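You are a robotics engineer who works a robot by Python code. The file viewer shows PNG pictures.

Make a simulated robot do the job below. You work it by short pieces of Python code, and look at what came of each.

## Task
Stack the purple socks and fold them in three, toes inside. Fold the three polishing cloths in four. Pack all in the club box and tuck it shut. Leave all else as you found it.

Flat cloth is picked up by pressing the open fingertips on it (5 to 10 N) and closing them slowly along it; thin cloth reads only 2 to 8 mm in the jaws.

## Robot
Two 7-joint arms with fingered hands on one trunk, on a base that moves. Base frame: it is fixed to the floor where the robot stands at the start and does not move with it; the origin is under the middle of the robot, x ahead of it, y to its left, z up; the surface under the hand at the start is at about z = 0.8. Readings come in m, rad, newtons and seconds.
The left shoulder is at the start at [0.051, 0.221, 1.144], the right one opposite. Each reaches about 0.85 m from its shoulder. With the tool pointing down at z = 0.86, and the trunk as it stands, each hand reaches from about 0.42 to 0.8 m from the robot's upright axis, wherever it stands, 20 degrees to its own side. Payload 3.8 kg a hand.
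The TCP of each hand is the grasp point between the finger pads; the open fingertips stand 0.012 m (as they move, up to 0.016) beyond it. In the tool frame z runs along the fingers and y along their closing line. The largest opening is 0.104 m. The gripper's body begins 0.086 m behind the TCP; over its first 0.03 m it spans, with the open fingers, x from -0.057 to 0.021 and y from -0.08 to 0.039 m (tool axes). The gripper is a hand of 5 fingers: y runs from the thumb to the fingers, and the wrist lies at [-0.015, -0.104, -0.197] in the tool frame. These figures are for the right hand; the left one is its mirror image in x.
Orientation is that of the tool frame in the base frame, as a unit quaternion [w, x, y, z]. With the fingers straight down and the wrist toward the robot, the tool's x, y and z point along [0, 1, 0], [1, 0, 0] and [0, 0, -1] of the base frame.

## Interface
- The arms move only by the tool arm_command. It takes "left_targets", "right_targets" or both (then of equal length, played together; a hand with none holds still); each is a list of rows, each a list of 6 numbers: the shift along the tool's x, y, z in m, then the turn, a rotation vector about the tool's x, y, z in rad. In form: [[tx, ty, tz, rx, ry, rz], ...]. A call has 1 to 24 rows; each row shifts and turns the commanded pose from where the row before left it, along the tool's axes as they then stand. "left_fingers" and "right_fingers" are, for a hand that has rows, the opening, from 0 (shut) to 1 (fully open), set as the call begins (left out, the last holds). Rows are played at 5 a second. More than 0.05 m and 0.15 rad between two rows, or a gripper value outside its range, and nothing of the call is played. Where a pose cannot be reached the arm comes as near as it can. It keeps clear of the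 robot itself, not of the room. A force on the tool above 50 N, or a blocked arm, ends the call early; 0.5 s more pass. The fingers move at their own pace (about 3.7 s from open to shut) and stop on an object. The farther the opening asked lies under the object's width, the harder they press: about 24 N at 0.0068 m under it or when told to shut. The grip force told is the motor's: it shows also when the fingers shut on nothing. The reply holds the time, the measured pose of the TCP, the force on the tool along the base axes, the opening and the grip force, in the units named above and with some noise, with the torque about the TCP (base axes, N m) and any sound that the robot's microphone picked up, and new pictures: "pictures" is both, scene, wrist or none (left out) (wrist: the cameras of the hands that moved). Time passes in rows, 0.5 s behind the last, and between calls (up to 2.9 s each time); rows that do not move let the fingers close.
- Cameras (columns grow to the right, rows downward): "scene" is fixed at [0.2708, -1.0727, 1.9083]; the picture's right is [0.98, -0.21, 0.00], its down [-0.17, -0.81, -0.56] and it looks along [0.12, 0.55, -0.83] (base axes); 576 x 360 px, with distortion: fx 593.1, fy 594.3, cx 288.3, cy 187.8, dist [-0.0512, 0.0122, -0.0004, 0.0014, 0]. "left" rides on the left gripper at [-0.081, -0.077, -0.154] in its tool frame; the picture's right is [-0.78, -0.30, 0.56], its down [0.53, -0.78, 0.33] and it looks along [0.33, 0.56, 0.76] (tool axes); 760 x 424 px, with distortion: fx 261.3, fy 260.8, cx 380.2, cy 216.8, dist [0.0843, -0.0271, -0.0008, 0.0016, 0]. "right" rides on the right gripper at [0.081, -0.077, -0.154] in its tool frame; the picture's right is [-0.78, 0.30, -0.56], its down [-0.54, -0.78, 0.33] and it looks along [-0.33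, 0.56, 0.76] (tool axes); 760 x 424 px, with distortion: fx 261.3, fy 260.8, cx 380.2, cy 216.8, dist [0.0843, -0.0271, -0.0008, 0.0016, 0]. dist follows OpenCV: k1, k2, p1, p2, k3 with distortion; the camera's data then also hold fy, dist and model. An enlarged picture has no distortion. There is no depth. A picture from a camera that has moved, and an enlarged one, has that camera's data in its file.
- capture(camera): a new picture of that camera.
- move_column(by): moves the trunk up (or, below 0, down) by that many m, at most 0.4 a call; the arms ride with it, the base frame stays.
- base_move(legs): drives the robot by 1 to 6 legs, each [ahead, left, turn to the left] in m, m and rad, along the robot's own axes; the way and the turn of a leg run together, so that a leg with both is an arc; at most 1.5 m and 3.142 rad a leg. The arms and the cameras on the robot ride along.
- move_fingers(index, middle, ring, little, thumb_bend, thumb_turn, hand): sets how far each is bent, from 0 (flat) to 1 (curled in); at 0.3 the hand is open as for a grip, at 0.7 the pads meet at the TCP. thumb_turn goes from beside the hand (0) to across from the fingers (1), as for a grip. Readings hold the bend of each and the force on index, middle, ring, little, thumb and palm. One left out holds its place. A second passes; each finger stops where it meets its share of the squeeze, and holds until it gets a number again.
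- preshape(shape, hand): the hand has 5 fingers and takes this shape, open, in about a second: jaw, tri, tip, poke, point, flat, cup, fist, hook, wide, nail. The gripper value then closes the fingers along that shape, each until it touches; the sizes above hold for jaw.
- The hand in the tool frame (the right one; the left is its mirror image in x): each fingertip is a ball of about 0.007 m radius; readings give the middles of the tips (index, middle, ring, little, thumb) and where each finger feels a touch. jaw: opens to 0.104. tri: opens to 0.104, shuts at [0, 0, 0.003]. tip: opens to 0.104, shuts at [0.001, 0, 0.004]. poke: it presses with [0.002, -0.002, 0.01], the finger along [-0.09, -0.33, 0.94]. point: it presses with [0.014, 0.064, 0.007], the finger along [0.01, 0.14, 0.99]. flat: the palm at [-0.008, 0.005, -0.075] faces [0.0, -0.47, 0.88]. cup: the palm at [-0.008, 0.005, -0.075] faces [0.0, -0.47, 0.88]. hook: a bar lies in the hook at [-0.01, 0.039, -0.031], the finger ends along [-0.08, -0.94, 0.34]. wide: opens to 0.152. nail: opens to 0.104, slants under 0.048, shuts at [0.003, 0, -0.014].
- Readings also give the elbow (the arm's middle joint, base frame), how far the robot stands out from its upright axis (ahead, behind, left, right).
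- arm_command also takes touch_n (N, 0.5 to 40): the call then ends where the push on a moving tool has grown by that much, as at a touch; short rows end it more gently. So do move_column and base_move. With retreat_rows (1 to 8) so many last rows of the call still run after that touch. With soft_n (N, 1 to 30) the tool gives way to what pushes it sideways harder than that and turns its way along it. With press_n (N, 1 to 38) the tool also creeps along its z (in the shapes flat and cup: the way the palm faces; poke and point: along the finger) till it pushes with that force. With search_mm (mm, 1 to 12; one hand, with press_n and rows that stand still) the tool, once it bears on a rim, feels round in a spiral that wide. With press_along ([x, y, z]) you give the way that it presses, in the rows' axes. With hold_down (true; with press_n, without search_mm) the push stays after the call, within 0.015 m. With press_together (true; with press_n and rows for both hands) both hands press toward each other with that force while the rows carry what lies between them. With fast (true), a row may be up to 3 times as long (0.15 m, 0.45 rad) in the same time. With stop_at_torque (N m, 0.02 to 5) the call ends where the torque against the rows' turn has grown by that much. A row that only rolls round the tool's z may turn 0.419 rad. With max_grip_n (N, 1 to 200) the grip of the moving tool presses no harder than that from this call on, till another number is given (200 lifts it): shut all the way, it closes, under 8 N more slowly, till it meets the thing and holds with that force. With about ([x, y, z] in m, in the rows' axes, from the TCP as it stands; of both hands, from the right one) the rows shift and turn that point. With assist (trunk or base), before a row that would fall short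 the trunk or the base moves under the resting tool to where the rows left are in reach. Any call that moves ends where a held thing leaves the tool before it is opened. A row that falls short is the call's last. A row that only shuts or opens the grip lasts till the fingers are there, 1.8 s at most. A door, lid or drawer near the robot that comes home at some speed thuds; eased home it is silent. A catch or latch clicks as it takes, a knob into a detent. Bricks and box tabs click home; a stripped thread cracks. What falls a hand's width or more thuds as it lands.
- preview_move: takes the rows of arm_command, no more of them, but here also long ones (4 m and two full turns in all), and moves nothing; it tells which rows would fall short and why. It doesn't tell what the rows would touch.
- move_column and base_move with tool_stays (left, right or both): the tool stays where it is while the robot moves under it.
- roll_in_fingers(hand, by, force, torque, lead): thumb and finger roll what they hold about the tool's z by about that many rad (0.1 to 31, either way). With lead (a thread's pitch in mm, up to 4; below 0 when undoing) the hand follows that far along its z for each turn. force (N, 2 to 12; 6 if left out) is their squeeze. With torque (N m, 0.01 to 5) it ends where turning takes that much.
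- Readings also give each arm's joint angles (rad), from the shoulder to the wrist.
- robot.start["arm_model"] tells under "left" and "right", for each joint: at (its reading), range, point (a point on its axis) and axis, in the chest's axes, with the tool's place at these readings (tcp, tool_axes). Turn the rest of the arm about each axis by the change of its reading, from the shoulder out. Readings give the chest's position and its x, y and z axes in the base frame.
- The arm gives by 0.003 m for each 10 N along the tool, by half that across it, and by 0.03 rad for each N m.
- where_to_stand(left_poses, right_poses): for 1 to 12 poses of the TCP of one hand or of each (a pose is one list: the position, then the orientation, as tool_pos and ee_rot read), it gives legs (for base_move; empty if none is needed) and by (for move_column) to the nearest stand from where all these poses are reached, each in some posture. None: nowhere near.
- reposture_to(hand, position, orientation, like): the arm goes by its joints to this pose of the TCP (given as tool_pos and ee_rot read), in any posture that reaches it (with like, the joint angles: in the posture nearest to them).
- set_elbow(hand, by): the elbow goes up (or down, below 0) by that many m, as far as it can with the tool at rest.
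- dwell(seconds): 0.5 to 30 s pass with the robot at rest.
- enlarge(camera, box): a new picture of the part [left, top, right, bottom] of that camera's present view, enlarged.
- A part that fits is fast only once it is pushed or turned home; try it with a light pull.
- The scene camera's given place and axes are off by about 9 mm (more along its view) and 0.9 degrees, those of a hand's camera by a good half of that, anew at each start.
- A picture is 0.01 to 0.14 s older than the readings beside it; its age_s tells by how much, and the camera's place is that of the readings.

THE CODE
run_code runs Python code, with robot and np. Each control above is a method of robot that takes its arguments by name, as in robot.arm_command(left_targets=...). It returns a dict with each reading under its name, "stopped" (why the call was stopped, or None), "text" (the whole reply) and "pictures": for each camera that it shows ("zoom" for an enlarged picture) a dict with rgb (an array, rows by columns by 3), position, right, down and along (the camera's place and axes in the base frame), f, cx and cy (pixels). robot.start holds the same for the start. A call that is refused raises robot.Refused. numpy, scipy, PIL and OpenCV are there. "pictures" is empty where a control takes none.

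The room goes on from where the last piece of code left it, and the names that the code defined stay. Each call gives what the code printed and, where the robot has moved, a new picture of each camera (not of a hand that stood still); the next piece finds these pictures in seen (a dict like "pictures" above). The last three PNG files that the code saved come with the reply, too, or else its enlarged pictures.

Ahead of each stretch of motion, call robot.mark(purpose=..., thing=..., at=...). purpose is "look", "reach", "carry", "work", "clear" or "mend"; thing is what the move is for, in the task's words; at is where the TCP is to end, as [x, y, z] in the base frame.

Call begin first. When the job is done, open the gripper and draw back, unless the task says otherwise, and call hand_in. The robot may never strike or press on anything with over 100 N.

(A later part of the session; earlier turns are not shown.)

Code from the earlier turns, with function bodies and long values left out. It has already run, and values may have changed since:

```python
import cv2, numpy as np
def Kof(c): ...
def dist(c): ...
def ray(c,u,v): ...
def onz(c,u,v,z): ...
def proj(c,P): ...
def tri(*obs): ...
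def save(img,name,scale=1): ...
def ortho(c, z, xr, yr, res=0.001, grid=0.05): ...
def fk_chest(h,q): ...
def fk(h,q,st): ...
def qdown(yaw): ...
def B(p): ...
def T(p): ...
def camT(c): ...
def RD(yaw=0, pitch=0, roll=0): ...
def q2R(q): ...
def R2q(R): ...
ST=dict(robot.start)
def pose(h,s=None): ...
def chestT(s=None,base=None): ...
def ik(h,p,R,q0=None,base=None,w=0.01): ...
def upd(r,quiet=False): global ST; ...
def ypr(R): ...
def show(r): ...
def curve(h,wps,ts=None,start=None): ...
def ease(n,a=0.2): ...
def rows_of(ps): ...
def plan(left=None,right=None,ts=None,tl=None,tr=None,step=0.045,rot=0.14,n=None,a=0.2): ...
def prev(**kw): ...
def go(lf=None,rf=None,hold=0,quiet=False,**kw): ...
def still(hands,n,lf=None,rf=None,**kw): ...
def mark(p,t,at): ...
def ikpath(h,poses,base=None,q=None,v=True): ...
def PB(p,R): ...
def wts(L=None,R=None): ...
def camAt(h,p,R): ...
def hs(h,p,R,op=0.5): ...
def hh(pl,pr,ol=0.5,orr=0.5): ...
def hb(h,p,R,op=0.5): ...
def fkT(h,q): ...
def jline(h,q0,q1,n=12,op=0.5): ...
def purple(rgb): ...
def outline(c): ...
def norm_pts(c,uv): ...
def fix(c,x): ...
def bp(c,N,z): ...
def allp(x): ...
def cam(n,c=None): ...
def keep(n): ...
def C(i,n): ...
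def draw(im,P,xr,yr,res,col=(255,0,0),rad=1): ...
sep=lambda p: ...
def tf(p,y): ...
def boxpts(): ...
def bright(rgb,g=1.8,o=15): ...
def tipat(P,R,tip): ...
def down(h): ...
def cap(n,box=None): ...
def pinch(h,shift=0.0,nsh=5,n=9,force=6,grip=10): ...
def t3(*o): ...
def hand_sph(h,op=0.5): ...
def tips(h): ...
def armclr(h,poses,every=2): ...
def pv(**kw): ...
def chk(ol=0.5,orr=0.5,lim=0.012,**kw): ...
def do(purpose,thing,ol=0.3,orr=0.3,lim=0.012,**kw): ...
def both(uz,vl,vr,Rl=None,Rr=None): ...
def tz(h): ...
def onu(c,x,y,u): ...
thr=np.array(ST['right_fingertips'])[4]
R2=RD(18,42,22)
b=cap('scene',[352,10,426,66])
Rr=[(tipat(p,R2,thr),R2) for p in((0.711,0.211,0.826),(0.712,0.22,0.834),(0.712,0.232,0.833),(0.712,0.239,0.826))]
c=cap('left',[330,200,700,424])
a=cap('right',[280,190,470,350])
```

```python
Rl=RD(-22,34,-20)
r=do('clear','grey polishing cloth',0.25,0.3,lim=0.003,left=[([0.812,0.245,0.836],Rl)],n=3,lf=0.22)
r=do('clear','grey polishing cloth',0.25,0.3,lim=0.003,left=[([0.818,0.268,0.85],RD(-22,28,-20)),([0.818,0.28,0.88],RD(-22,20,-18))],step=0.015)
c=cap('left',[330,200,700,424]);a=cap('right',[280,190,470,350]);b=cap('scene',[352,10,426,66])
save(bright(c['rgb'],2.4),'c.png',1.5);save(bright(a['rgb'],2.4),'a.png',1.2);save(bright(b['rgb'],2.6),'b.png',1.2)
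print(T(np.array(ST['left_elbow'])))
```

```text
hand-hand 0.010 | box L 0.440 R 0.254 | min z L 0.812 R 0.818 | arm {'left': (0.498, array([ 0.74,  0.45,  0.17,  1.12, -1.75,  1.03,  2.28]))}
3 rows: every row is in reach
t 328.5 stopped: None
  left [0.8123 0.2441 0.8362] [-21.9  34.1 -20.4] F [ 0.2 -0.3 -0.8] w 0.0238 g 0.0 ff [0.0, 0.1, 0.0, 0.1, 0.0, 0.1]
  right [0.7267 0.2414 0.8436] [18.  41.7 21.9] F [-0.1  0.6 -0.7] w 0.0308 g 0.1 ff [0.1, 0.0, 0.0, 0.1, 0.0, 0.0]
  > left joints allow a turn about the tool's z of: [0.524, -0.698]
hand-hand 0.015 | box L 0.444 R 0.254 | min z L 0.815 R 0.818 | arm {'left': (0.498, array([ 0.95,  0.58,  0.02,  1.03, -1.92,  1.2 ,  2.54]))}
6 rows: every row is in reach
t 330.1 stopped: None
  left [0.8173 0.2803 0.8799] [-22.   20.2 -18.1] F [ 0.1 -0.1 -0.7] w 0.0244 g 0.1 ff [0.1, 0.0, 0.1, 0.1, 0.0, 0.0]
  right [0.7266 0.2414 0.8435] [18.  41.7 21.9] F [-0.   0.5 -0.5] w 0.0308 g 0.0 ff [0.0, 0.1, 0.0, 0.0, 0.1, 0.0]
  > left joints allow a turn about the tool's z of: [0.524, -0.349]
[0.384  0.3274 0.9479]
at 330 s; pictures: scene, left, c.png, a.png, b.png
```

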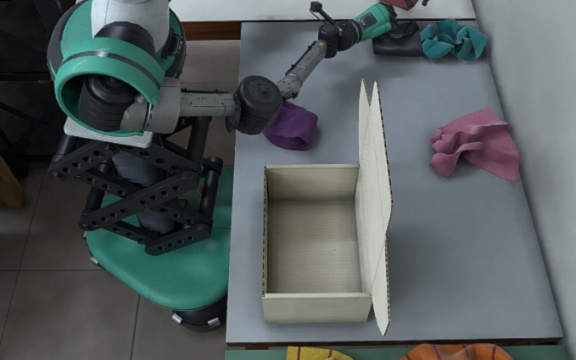

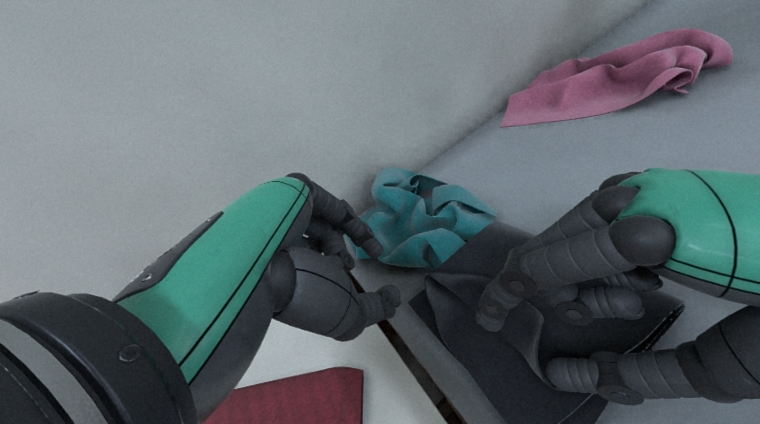

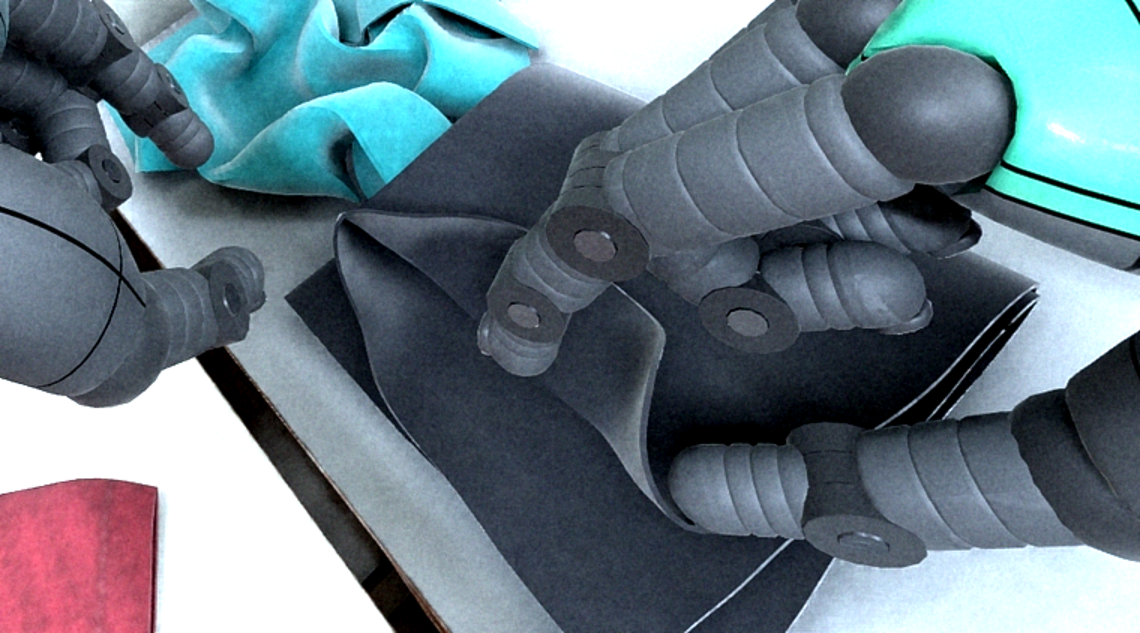

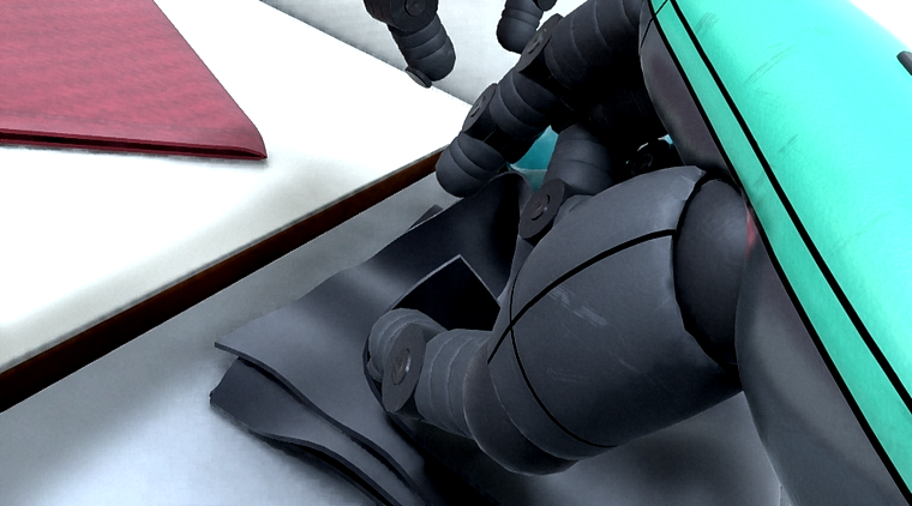

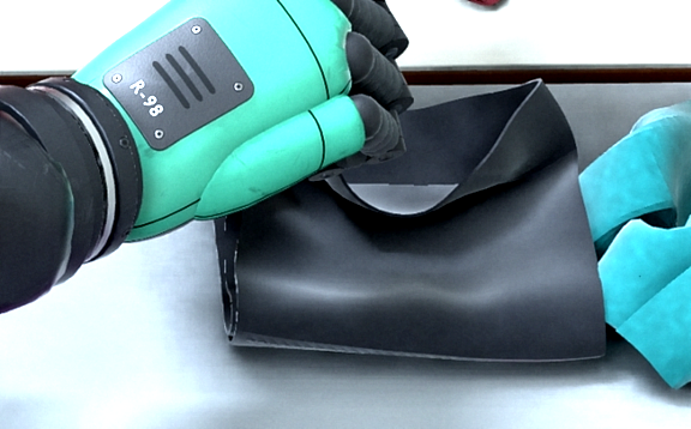

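```python
print('far corner',t3((b,1.2,540,82),(c,1.5,345,215)))
print('tip',t3((a,1.2,460,258),(c,1.5,663,332)))
for pb,pc in(((500,135),(430,213)),((462,180),(490,219)),((440,200),(522,230)),((375,211),(612,287))):
    best=min(((t3((b,1.2,pb[0],pb[1]),(c,1.5,pc[0]+d,pc[1]+d*0.25))) for d in range(-30,31,5)),key=lambda t:t[1][0]);print(pb,best)
print('crease',onz(b,400/1.2,184/1.2,0.81),onz(b,455/1.2,184/1.2,0.81),onz(c,600/1.5,430/1.5,0.81),onz(c,480/1.5,320/1.5,0.81))
print(tips('right'))
```

```text
far corner (array([0.8109, 0.2486, 0.8413]), [0.0006, 0.0006])
tip (array([0.7295, 0.2362, 0.8488]), [0.0093, 0.0093])
(500, 135) (array([0.7951, 0.2287, 0.8345]), [0.0001, 0.0001])
(462, 180) (array([0.7821, 0.2151, 0.8267]), [0.0006, 0.0006])
(440, 200) (array([0.7754, 0.2106, 0.8222]), [0.0013, 0.0013])
(375, 211) (array([0.7523, 0.2085, 0.8189]), [0.0006, 0.0006])
crease [0.7642 0.2318 0.81  ] [0.7836 0.2316 0.81  ] [0.7423 0.2396 0.81  ] [0.78   0.2375 0.81  ]
[[0.7443 0.2487 0.8568]
 [0.7116 0.2385 0.8263]]
at 330 s; pictures: none, as the robot has not moved
```

```python
p0=pose('right')[0]
r=do('work','grey polishing cloth: near corner of the hem',0.25,0.1,lim=0.003,right=[(p0+[0.005,-0.007,-0.004],R2)],n=3,hold=4,rf=0,max_grip_n=14)
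c=cap('left',[330,200,700,424]);save(bright(c['rgb'],2.4),'a.png',1.0)
r=do('work','grey polishing cloth: near corner of the hem',0.25,0.05,lim=0.003,right=[([0.722,0.25,0.842],R2),([0.712,0.263,0.829],RD(18,36,18))],step=0.008)
c=cap('left',[330,200,700,424]);b=cap('scene',[352,10,426,66])
save(bright(c['rgb'],2.4),'c.png',1.5);save(bright(b['rgb'],2.6),'b.png',1.2)
```

```text
hand-hand 0.062 | box L 0.460 R 0.248 | min z L 0.862 R 0.821 | arm {'right': (0.08, array([ 1.31, -0.25, -1.6 ,  0.87, -0.49, -0.47,  2.04]))}
3 rows: every row is in reach
t 332.0 stopped: None
  left [0.8174 0.2805 0.8798] [-22.   20.2 -18.1] F [ 0.2 -0.1 -0.7] w 0.0244 g 0.1 ff [0.0, 0.1, 0.0, 0.0, 0.1, 0.1]
  right [0.7308 0.2348 0.8397] [18.5 42.1 21.7] F [-0.2  0.9 -0.7] w 0.0 g 13.9 ff [0.1, 0.0, 0.0, 0.0, 0.1, 0.0]
  > right joints allow a turn about the tool's z of: [0.524, -0.349]
hand-hand 0.064 | box L 0.460 R 0.248 | min z L 0.862 R 0.813 | arm {'right': (0.08, array([ 1.33, -0.38, -1.64,  0.79, -0.19, -0.55,  1.81]))}
9 rows: every row is in reach
t 334.3 stopped: None
  left [0.8173 0.2804 0.8798] [-22.   20.2 -18.1] F [ 0.4 -0.4 -0.7] w 0.0244 g 0.0 ff [0.1, 0.0, 0.0, 0.0, 0.0, 0.0]
  right [0.7123 0.2632 0.8294] [17.4 36.2 18.7] F [-0.1  0.3 -0.4] w 0.0 g 14.4 ff [0.1, 0.0, 0.0, 0.1, 0.1, 0.0]
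  > right joints allow a turn about the tool's z of: [0.0, -0.873]
at 334 s; pictures: scene, right, a.png, c.png, b.png
```

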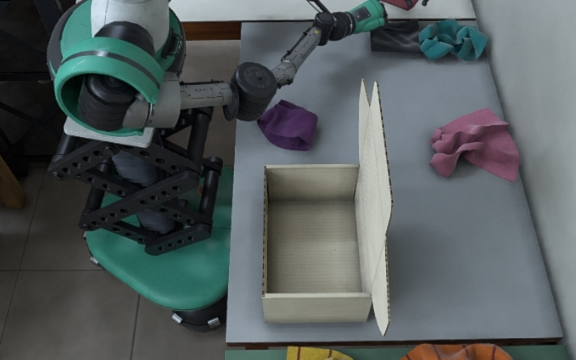

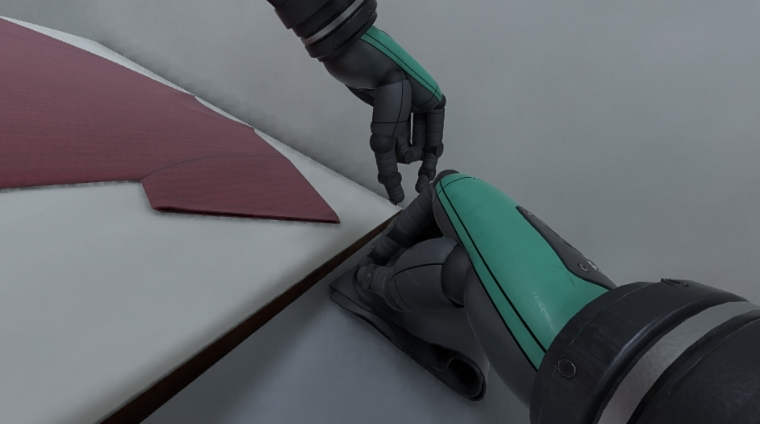

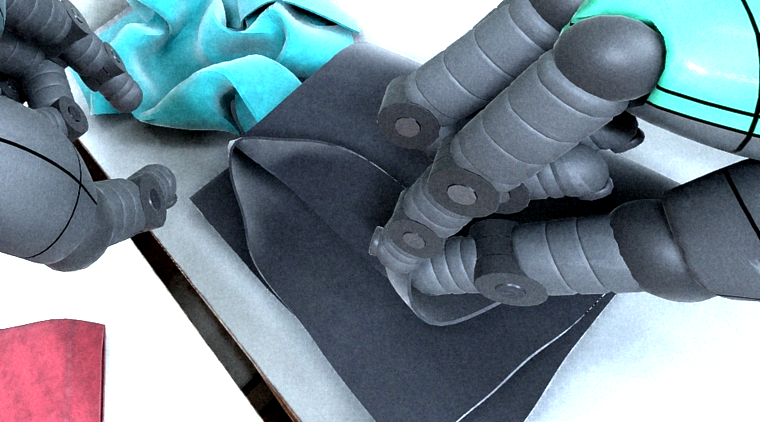

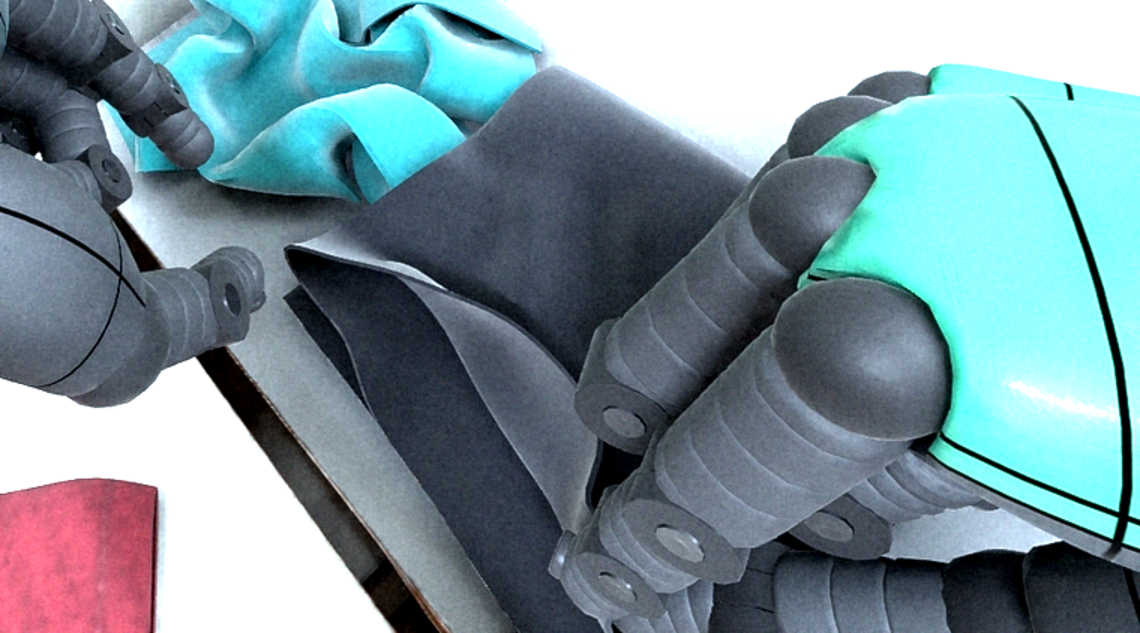

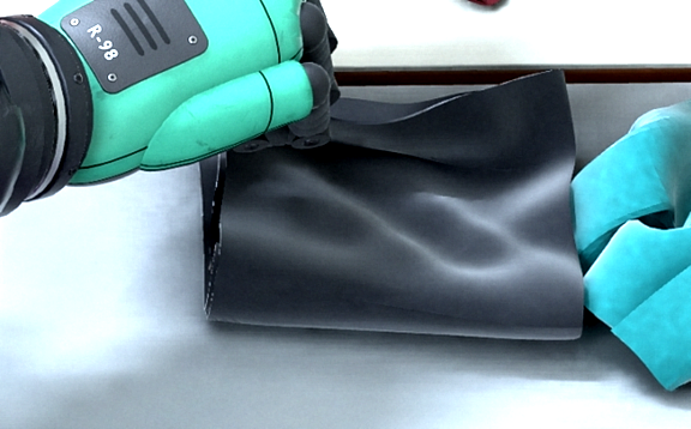

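```python
R3=RD(18,36,18)
r=do('clear','grey polishing cloth',0.25,0.2,lim=0.003,right=[([0.713,0.264,0.834],R3)],n=2,rf=0.2)
r=do('clear','grey polishing cloth',0.25,0.2,lim=0.003,right=[([0.703,0.264,0.852],R3),([0.675,0.23,0.875],R3),([0.64,0.16,0.895],RD(16,38,18))],step=0.022)
c=cap('left',[330,200,700,424]);b=cap('scene',[352,10,426,66]);a=cap('right',[200,190,400,330])
save(bright(c['rgb'],2.4),'c.png',1.2);save(bright(b['rgb'],2.6),'b.png',1.2);save(bright(a['rgb'],2.4),'a.png',1.2)
```

```text
hand-hand 0.059 | box L 0.460 R 0.285 | min z L 0.862 R 0.809 | arm {'right': (0.116, array([ 1.33, -0.38, -1.62,  0.79, -0.18, -0.55,  1.78]))}
2 rows: every row is in reach
t 335.2 stopped: None
  left [0.8174 0.2806 0.8798] [-22.   20.2 -18.1] F [ 0.4 -0.2 -0.7] w 0.0244 g 0.2 ff [0.1, 0.1, 0.0, 0.0, 0.0, 0.0]
  right [0.7129 0.2642 0.8331] [18.2 35.8 17.5] F [-0.   0.7 -0.3] w 0.024 g 0.1 ff [0.0, 0.0, 0.1, 0.0, 0.1, 0.0]
  > right joints allow a turn about the tool's z of: [0.0, -0.873]
hand-hand 0.059 | box L 0.461 R 0.214 | min z L 0.862 R 0.813 | arm {'right': (0.031, array([ 1.36,  0.13, -1.58,  1.68, -0.13, -0.95,  1.67]))}
10 rows: every row is in reach
t 337.8 stopped: None
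  left [0.8173 0.2805 0.8799] [-22.   20.2 -18.1] F [ 0.2 -0.3 -0.7] w 0.0244 g 0.1 ff [0.0, 0.0, 0.0, 0.0, 0.0, 0.0]
  right [0.6395 0.1599 0.8958] [16.2 38.2 18. ] F [-0.1  0.9 -0.6] w 0.0236 g 0.1 ff [0.0, 0.0, 0.0, 0.0, 0.0, 0.0]
  > right joints allow a turn about the tool's z of: [1.396, -6.109]
at 338 s; pictures: scene, right, c.png, b.png, a.png
```

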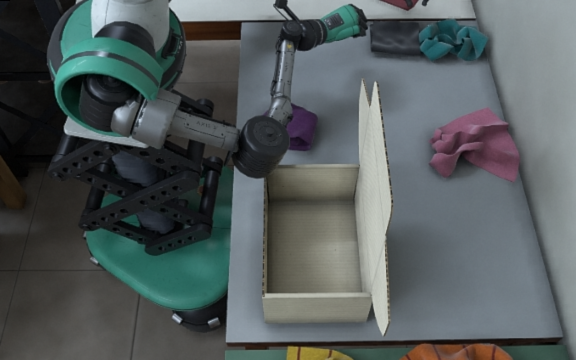

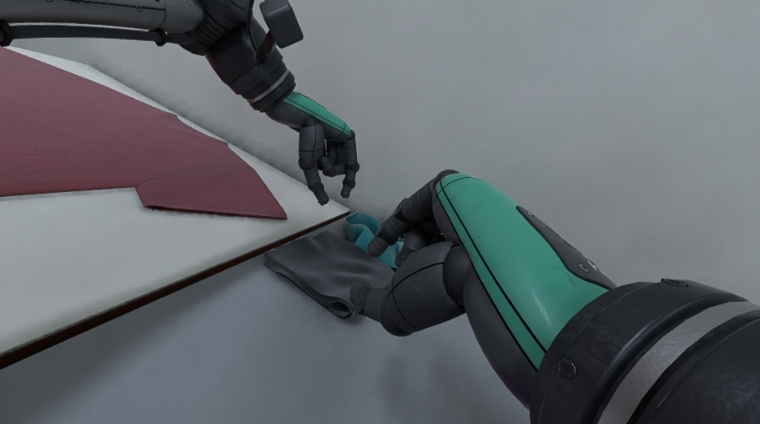

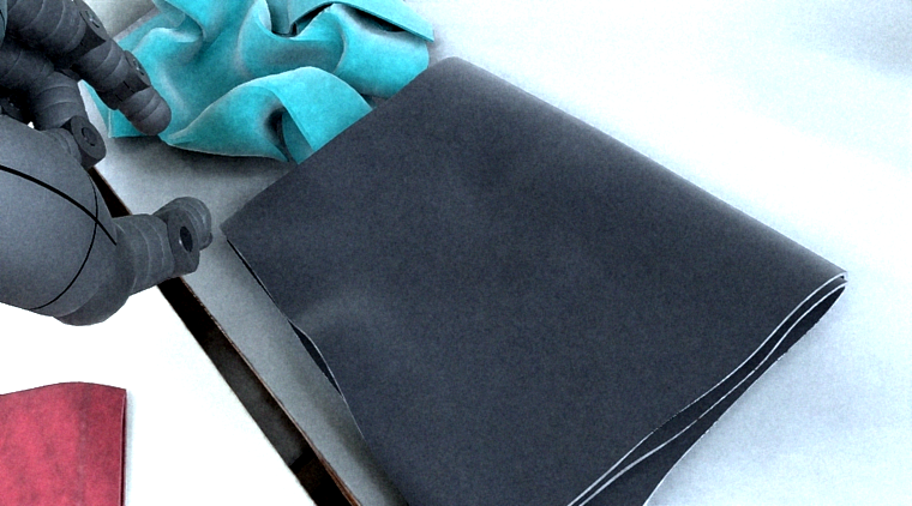

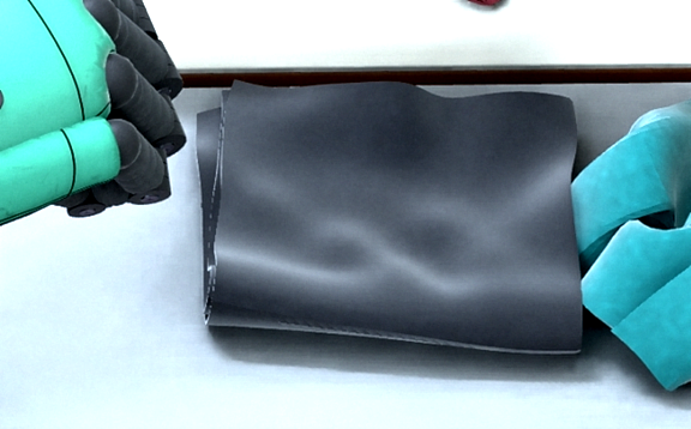

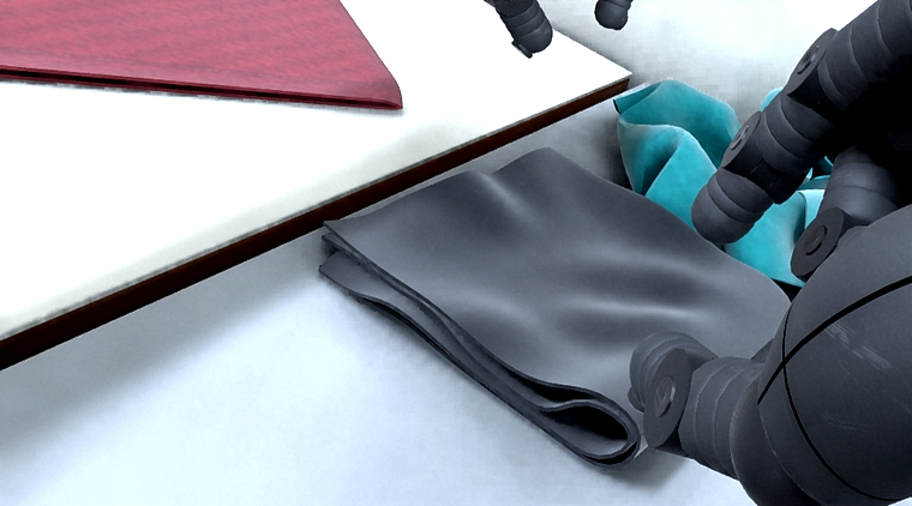

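```python
c=cap('left',[335,155,505,275]);b=cap('scene',[412,12,496,68]);a=cap('right',[330,200,410,280])
save(bright(c['rgb'],1.9),'c.png',1.6);save(bright(b['rgb'],1.9),'b.png',1.8);save(bright(a['rgb'],2.0),'a.png',1.0)
print(ST['left_joint angles'],ST['right_joint angles'],T(np.array(ST['right_elbow'])))
```

```text
[0.946, 0.59, 0.012, 1.037, -1.899, 1.189, 2.546] [1.379, 0.129, -1.59, 1.686, -0.122, -0.953, 1.688] [ 0.4167 -0.2914  0.9941]
at 338 s; pictures: c.png, b.png, a.png
```

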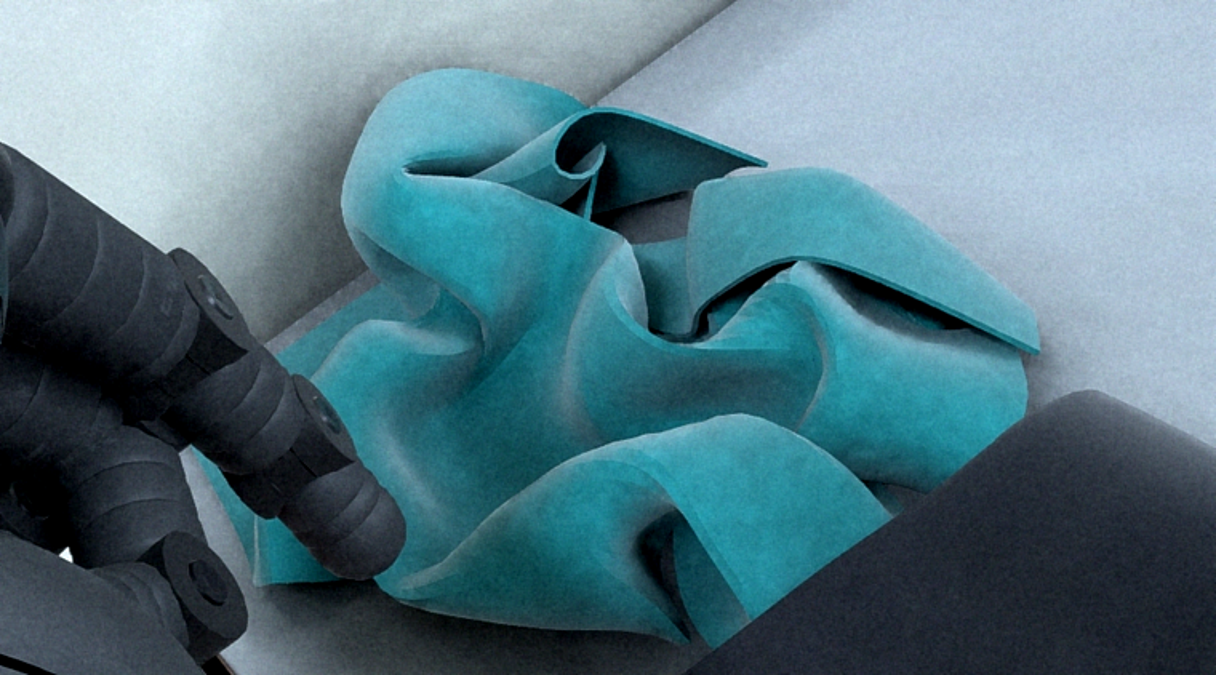

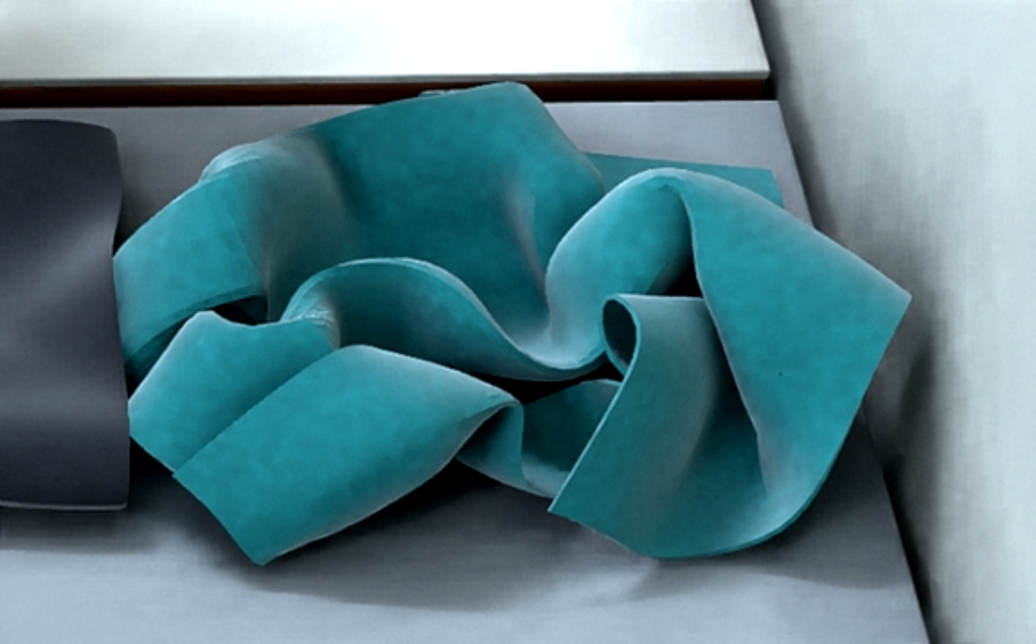

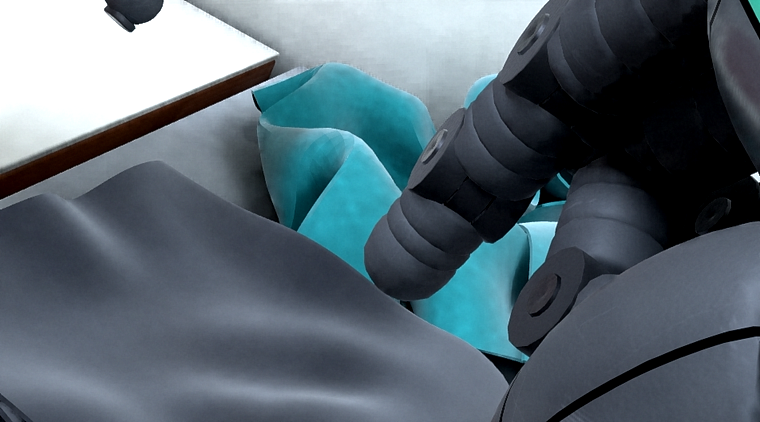

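```python
def epi(cam1,s1,p1,cam2,s2,poly):
    poly=np.array(poly,float);best=None
    for i in range(len(poly)-1):
        for t in np.linspace(0,1,21):
            q=poly[i]*(1-t)+poly[i+1]*t;r_=t3((cam1,s1,*p1),(cam2,s2,*q))
            if best is None or r_[1][0]<best[1][0]: best=(r_[0],r_[1],q.round())
    return best
print('A',t3((b,1.8,551,511),(c,1.6,766,163)))
top=[(766,163),(720,143),(680,128),(630,112),(595,107),(570,120),(556,150),(570,175),(600,165)]
for p in((570,480),(590,445),(612,400),(632,360),(637,325)): print(p,epi(b,1.8,p,c,1.6,top[:6]))
low=[(766,163),(735,172),(700,190),(650,200),(600,215)]
for p in((580,524),(610,538),(645,556)): print('low',p,epi(b,1.8,p,c,1.6,low))
print('Cflap far tip',t3((b,1.8,512,400),(c,1.6,700,185)),'C',t3((b,1.8,174,473),(c,1.6,1038,352)),'top',t3((b,1.8,345,347),(c,1.6,800,260)))
print('big flap corner',onz(b,910/1.8,297/1.8,0.83),'bottom',onz(b,680/1.8,557/1.8,0.802),onz(b,800/1.8,510/1.8,0.802))
print(T(np.array(ST['chest position'])))
```

```text
A (array([0.9113, 0.1361, 0.8194]), [0.0009, 0.0009])
(570, 480) (array([0.9143, 0.1398, 0.8245]), [0.0001, 0.0001], array([743., 153.]))
(590, 445) (array([0.9183, 0.1447, 0.8305]), [0.0, 0.0], array([708., 138.]))
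(612, 400) (array([0.9225, 0.1513, 0.8378]), [0.0001, 0.0001], array([665., 123.]))
(632, 360) (array([0.9267, 0.1577, 0.8441]), [0.0, 0.0], array([623., 111.]))
(637, 325) (array([0.9279, 0.1642, 0.8486]), [0.0, 0.0], array([591., 109.]))
low (580, 524) (array([0.9177, 0.1345, 0.8161]), [0.0, 0.0], array([758., 165.]))
low (610, 538) (array([0.9257, 0.1346, 0.8116]), [0.0, 0.0], array([738., 171.]))
low (645, 556) (array([0.9352, 0.135 , 0.8054]), [0.0, 0.0], array([716., 182.]))
Cflap far tip (array([0.9033, 0.1589, 0.8322]), [0.0011, 0.0011]) C (array([0.8278, 0.1516, 0.8169]), [0.0006, 0.0006]) top (array([0.8643, 0.1695, 0.8373]), [0.0007, 0.0007])
big flap corner [1.0004 0.1931 0.83  ] bottom [0.9446 0.1381 0.802 ] [0.975  0.1531 0.802 ]
[ 0.126  -0.036   1.1116]
at 338 s; pictures: none, as the robot has not moved
```

```python
print('pocket edge',epi(c,1.6,(592,200),b,1.8,[(610,300),(603,320),(606,345),(622,372),(625,385)]),epi(c,1.6,(600,160),b,1.8,[(610,300),(603,320),(606,345),(622,372)]),epi(c,1.6,(570,175),b,1.8,[(630,310),(610,300),(603,320),(606,345),(622,372)]))
G=np.array([0.931,0.147,0.830])
for R1 in(RD(-68,15,40),RD(-60,15,40),RD(-55,18,35),RD(-60,20,45),RD(-50,20,40)):
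    o=ikpath('left',[(G,R1)],q=[1.4,0.7,-1.7,0.6,0,0.8,1.2]);S=hs('left',G,R1,0.2);i=np.argsort(S[0][:,2]-S[1])[:3]
    print('   ',(S[0][i,2]-S[1][i]).round(3),S[0][i].round(3).tolist(),'cam',(G+R1@[-0.081,-0.077,-0.154]).round(3),'z',R1[:,2].round(2),'y',R1[:,1].round(2))
```

```text
pocket edge (array([0.9313, 0.1699, 0.8263]), [0.0, 0.0], array([624., 381.])) (array([0.9238, 0.1686, 0.8393]), [0.0, 0.0], array([606., 342.])) (array([0.9245, 0.1763, 0.8403]), [0.0, 0.0], array([604., 316.]))
left [0.931 0.147 0.83 ] [-68.  15.  40.] err 0.0000 0.000 [ 1.61  0.5  -1.85  0.64 -0.22  0.37  1.1 ] elb [0.46 0.27 1.05] wr [0.77 0.24 0.96]
    [0.815 0.824 0.827] [[0.927, 0.163, 0.823], [0.94, 0.132, 0.832], [0.913, 0.166, 0.835]] cam [0.747 0.171 0.874] z [ 0.67  0.06 -0.74] y [ 0.36 -0.9   0.26]
left [0.931 0.147 0.83 ] [-60.  15.  40.] err 0.0000 0.000 [ 1.7   0.51 -2.05  0.79 -0.14  0.14  1.23] elb [0.46 0.28 1.07] wr [0.76 0.21 0.96]
    [0.815 0.824 0.827] [[0.925, 0.162, 0.823], [0.942, 0.133, 0.832], [0.911, 0.163, 0.835]] cam [0.746 0.146 0.874] z [ 0.66  0.15 -0.74] y [ 0.48 -0.84  0.26]
left [0.931 0.147 0.83 ] [-55.  18.  35.] err 0.0000 0.000 [ 1.71  0.5  -2.08  0.78 -0.08  0.13  1.31] elb [0.46 0.28 1.08] wr [0.76 0.21 0.96]
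    [0.814 0.824 0.827] [[0.923, 0.161, 0.822], [0.943, 0.134, 0.832], [0.91, 0.162, 0.835]] cam [0.748 0.138 0.882] z [ 0.62  0.12 -0.78] y [ 0.55 -0.78  0.31]
left [0.931 0.147 0.83 ] [-60.  20.  45.] err 0.0000 0.000 [ 1.52  0.59 -1.7   0.88 -0.2   0.03  0.99] elb [0.44 0.3  1.04] wr [0.74 0.21 0.94]
    [0.814 0.824 0.825] [[0.925, 0.162, 0.822], [0.91, 0.163, 0.832], [0.942, 0.133, 0.833]] cam [0.742 0.142 0.852] z [ 0.73  0.14 -0.66] y [ 0.47 -0.81  0.34]
left [0.931 0.147 0.83 ] [-50.  20.  40.] err 0.0000 0.000 [ 1.67  0.55 -1.97  0.91  0.04 -0.12  1.09] elb [0.45 0.29 1.07] wr [0.74 0.19 0.95]
    [0.814 0.825 0.825] [[0.922, 0.16, 0.822], [0.908, 0.16, 0.833], [0.944, 0.135, 0.833]] cam [0.747 0.116 0.866] z [ 0.66  0.21 -0.72] y [ 0.6  -0.72  0.34]
at 338 s; pictures: none, as the robot has not moved
```

```python
Rg=RD(-62,15,40);G=np.array([0.931,0.144,0.826]);pre=G-0.04*Rg[:,2]
L=[([0.85,0.22,0.895],RD(-38,18,5)),([0.885,0.15,0.878],RD(-58,15,35)),(pre,Rg)]
Rr=[([0.60,0.07,0.925],RD(10,30,28)),([0.565,-0.02,0.96],RD(0,18,42))]
ikpath('left',L);ikpath('right',Rr)
r=do('reach','teal polishing cloth: a corner',0.18,0.3,left=L,right=Rr,lf=0.19,rf=0.35,step=0.03)
print(tips('left'),T(np.array(ST['right_elbow'])),T(np.array(ST['left_elbow'])),ST['left_joint angles'])
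c=cap('left',[330,210,480,340]);b=cap('scene',[412,12,496,68])
save(bright(c['rgb'],1.9),'c.png',1.6);save(bright(b['rgb'],1.9),'b.png',1.8)
```

```text
left [0.85  0.22  0.895] [-38.  18.   5.] err 0.0000 0.000 [ 1.04  0.52 -0.19  1.11 -2.1   1.12  2.44] elb [0.41 0.3  0.96] wr [0.72 0.32 1.05]
left [0.885 0.15  0.878] [-58.  15.  35.] err 0.0000 0.000 [ 1.01  0.44 -0.36  1.18 -2.27  0.83  2.16] elb [0.41 0.28 0.94] wr [0.72 0.22 1.02]
left [0.9046 0.1389 0.8556] [-62.  15.  40.] err 0.0000 0.000 [ 1.03  0.39 -0.39  1.05 -2.21  0.71  1.97] elb [0.41 0.26 0.94] wr [0.74 0.21 0.98]
right [0.6   0.07  0.925] [10. 30. 28.] err 0.0000 0.000 [ 1.4   0.48 -1.51  2.07  0.09 -0.97  1.71] elb [ 0.39 -0.39  1.01] wr [ 0.45 -0.06  1.02]
right [ 0.565 -0.02   0.96 ] [ 0. 18. 42.] err 0.0000 0.000 [ 1.4   0.86 -1.39  2.34  0.37 -0.88  1.84] elb [ 0.33 -0.48  1.03] wr [ 0.42 -0.16  1.06]
hand-hand 0.127 | box L 0.318 R 0.061 | min z L 0.841 R 0.872 | arm {'left': (0.362, array([ 1.03,  0.39, -0.39,  1.05, -2.21,  0.71,  1.97])), 'right': (0.034, array([ 1.39,  0.86, -1.38,  2.34,  0.37, -0.88,  1.84]))}
10 rows: every row is in reach
t 340.4 stopped: None
  left [0.9054 0.1396 0.855 ] [-61.7  15.   40.1] F [ 0.5  0.1 -0.4] w 0.0212 g 0.1 ff [0.1, 0.0, 0.0, 0.0, 0.1, 0.0]
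  right [ 0.5659 -0.0204  0.96  ] [-0.4 17.9 42.1] F [-0.3  0.5 -0.9] w 0.0368 g 0.0 ff [0.0, 0.0, 0.1, 0.1, 0.0, 0.0]
  > left joints allow a turn about the tool's z of: [0.873, -0.524]
  > right joints allow a turn about the tool's z of: [1.745, -6.109]
[[0.9156 0.1257 0.8557]
 [0.8992 0.1556 0.8478]] [ 0.3278 -0.4768  1.028 ] [0.4138 0.2598 0.94  ] [1.026, 0.38, -0.379, 1.051, -2.224, 0.71, 1.969]
at 340 s; pictures: scene, right, left, c.png, b.png
```

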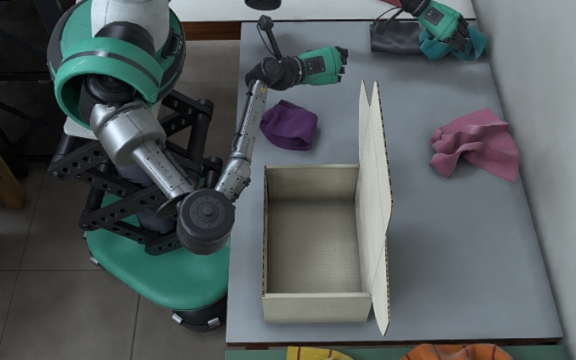

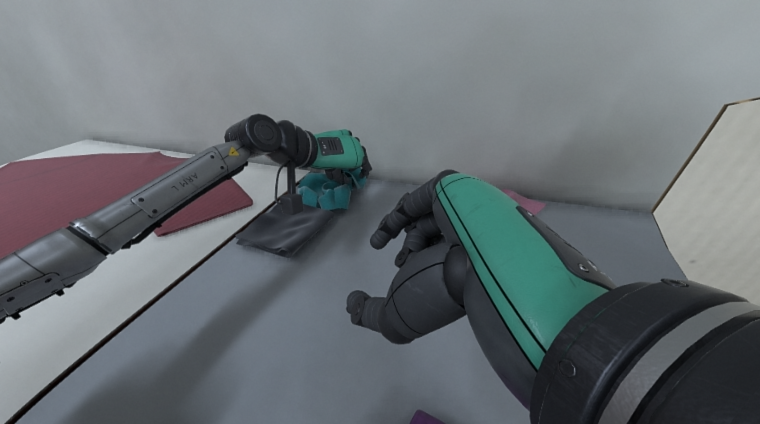

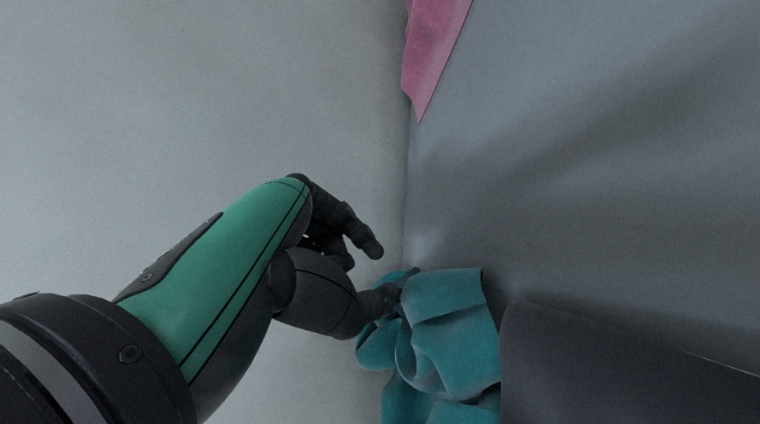

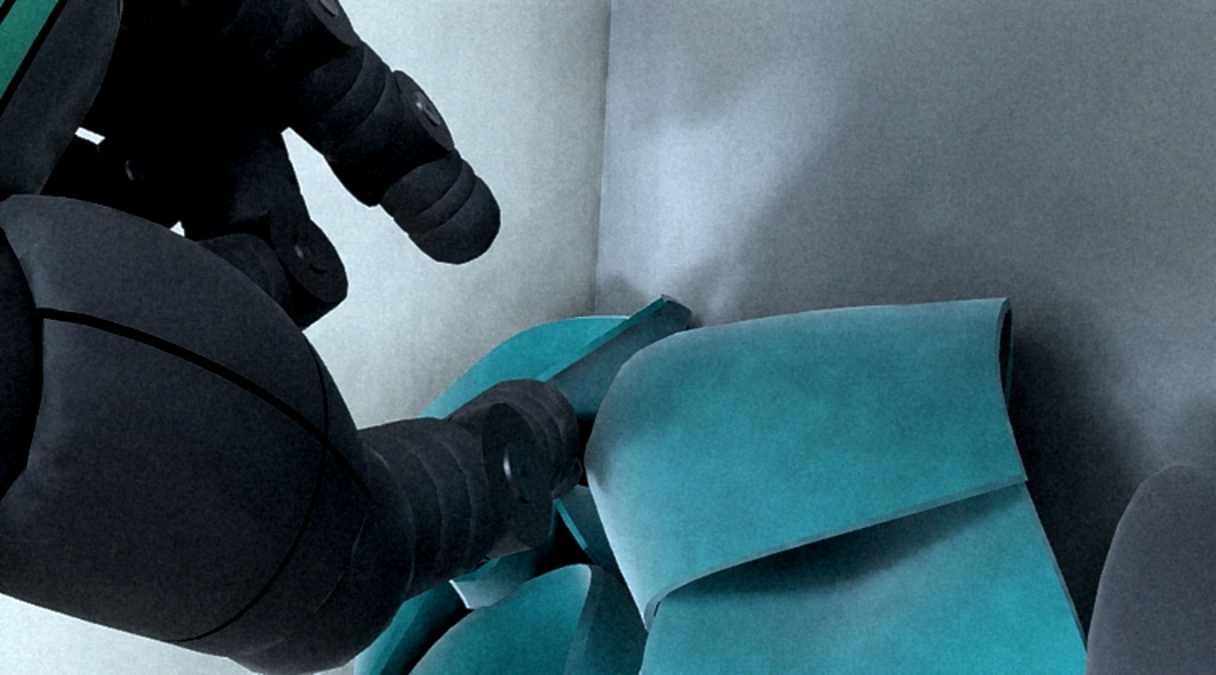

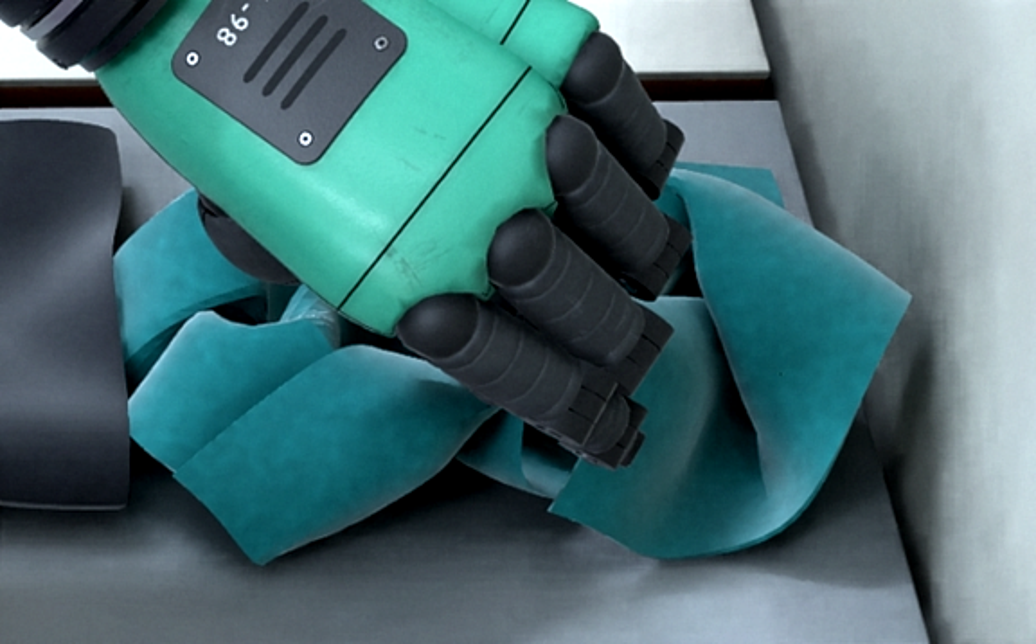

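```python
print('A',t3((b,1.8,551,511),(c,1.6,665,297)))
r=do('reach','teal polishing cloth: a corner',0.19,0.35,left=[(G-0.018*Rg[:,2]+[0.002,0,0.001],Rg),(G+[0.001,0,0],Rg)],step=0.012)
c=cap('left',[330,210,480,340]);save(bright(c['rgb'],1.9),'c.png',1.2)
b=cap('scene',[432,12,516,68]);save(bright(b['rgb'],1.9),'b.png',1.2)
```

```text
A (array([0.9113, 0.137 , 0.8215]), [0.0028, 0.0028])
hand-hand 0.180 | box L 0.327 R 0.060 | min z L 0.811 R 0.942 | arm {'left': (0.361, array([ 1.14,  0.29, -0.36,  0.73, -2.08,  0.63,  1.7 ]))}
5 rows: every row is in reach
t 341.9 stopped: None
  left [0.9319 0.1437 0.8259] [-62.   14.9  39.9] F [ 0.  -0.5 -0.7] w 0.0212 g 0.1 ff [0.0, 0.0, 0.0, 0.1, 0.1, 0.1]
  right [ 0.5651 -0.0204  0.9595] [-0.4 17.9 42.1] F [-0.3  1.  -0.6] w 0.0368 g 0.0 ff [0.0, 0.0, 0.0, 0.0, 0.0, 0.0]
  > left joints allow a turn about the tool's z of: [0.349, -0.524]
at 342 s; pictures: scene, left, c.png, b.png
```

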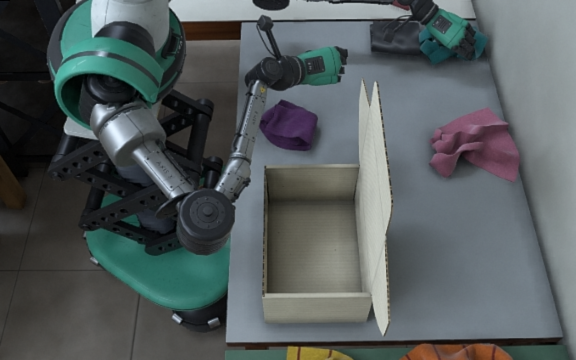

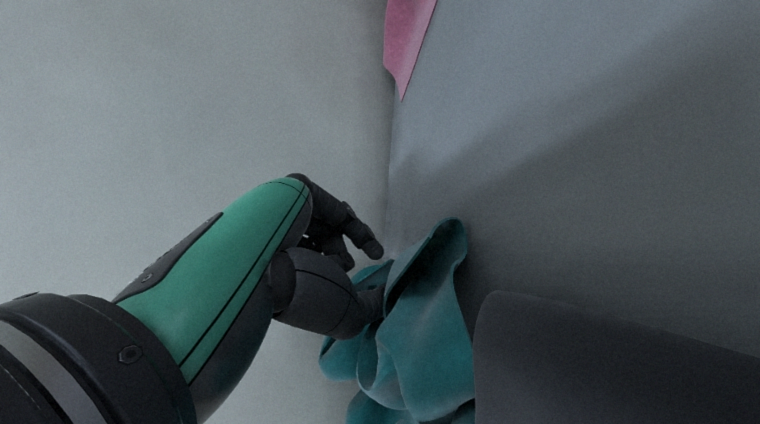

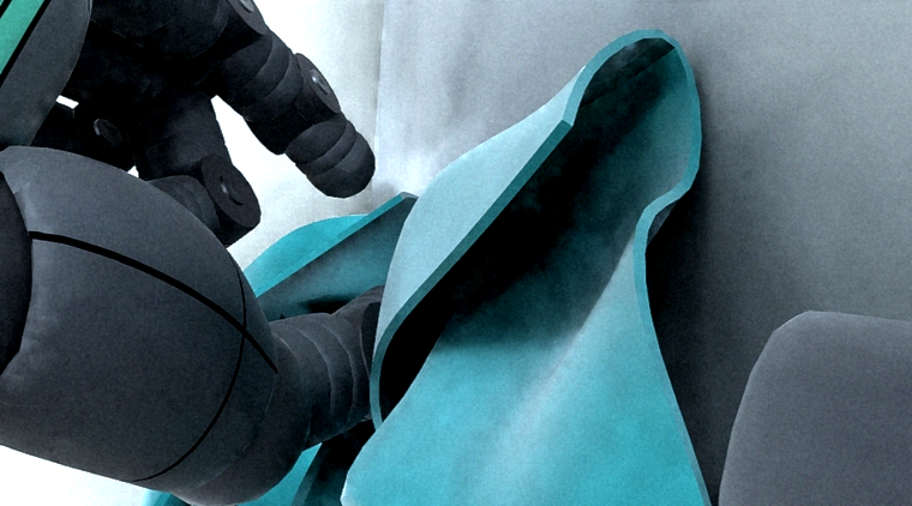

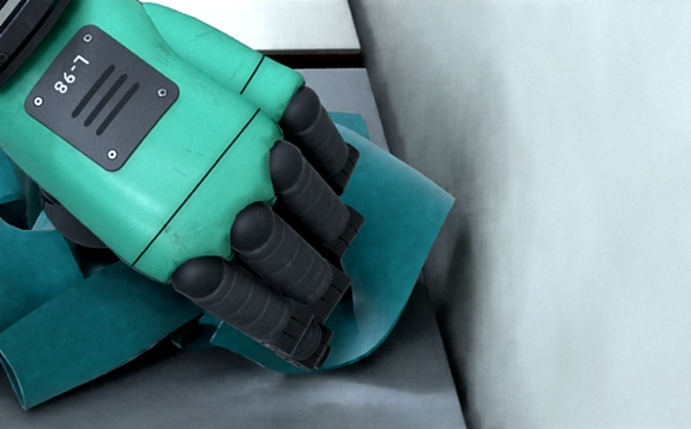

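```python
Aa=t3((b,1.2,213,337),(c,1.2,410,197));print('A',Aa,tips('left'),pose('left')[1].T@(Aa[0]-pose('left')[0]))
```

```text
A (array([0.9112, 0.1398, 0.8193]), [0.0015, 0.0015]) [[0.942  0.1297 0.8266]
 [0.9258 0.1597 0.8187]] [-0.0185 -0.0078 -0.0092]
at 342 s; pictures: none, as the robot has not moved
```

```python
mark('reach','teal polishing cloth: a corner',G)
r=still(['left'],5,lf=0,max_grip_n=16)
L=[([0.925,0.135,0.89],RD(-60,15,38)),([0.90,0.115,0.98],RD(-50,17,28)),([0.87,0.10,1.055],RD(-35,22,12))]
ikpath('left',L)
r=do('carry','teal polishing cloth',0.05,0.35,left=L,step=0.028)
```

```text
t 345.1 stopped: None
  left [0.9317 0.1434 0.8257] [-62.   14.9  39.9] F [ 0.1 -0.6 -0.6] w 0.0 g 15.4 ff [0.1, 0.0, 0.0, 0.0, 0.0, 0.1]
  right [ 0.5652 -0.0205  0.9595] [-0.4 17.9 42.1] F [-0.2  0.7 -0.7] w 0.0368 g 0.0 ff [0.1, 0.0, 0.0, 0.0, 0.0, 0.0]
  > left joints allow a turn about the tool's z of: [0.349, -0.524]
left [0.925 0.135 0.89 ] [-60.  15.  38.] err 0.0000 0.000 [ 1.16  0.34 -0.39  0.93 -2.24  0.76  2.  ] elb [0.44 0.25 0.97] wr [0.76 0.2  1.02]
left [0.9   0.115 0.98 ] [-50.  17.  28.] err 0.0000 0.000 [ 1.25  0.34 -0.37  1.11 -2.42  1.02  2.43] elb [0.45 0.25 0.99] wr [0.74 0.18 1.12]
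left [0.87  0.1   1.055] [-35.  22.  12.] err 0.0000 0.000 [ 1.31  0.32 -0.3   1.24 -2.49  1.22  2.82] elb [0.45 0.24 1.01] wr [0.72 0.18 1.2 ]
hand-hand 0.163 | box L 0.259 R 0.061 | min z L 0.813 R 0.942 | arm {'left': (0.338, array([ 1.31,  0.32, -0.3 ,  1.24, -2.49,  1.22,  2.82]))}
13 rows: every row is in reach
t 348.1 stopped: None
  left [0.8699 0.0997 1.0554] [-35.3  21.9  12. ] F [ 0.4 -0.5 -1. ] w 0.0 g 15.7 ff [0.0, 0.0, 0.0, 0.1, 0.0, 0.0]
  right [ 0.5652 -0.0205  0.9595] [-0.4 17.9 42.1] F [-0.2  0.8 -0.7] w 0.0368 g 0.0 ff [0.0, 0.0, 0.0, 0.0, 0.0, 0.0]
  > left joints allow a turn about the tool's z of: [0.873, -0.175]
at 348 s; pictures: scene, left
```

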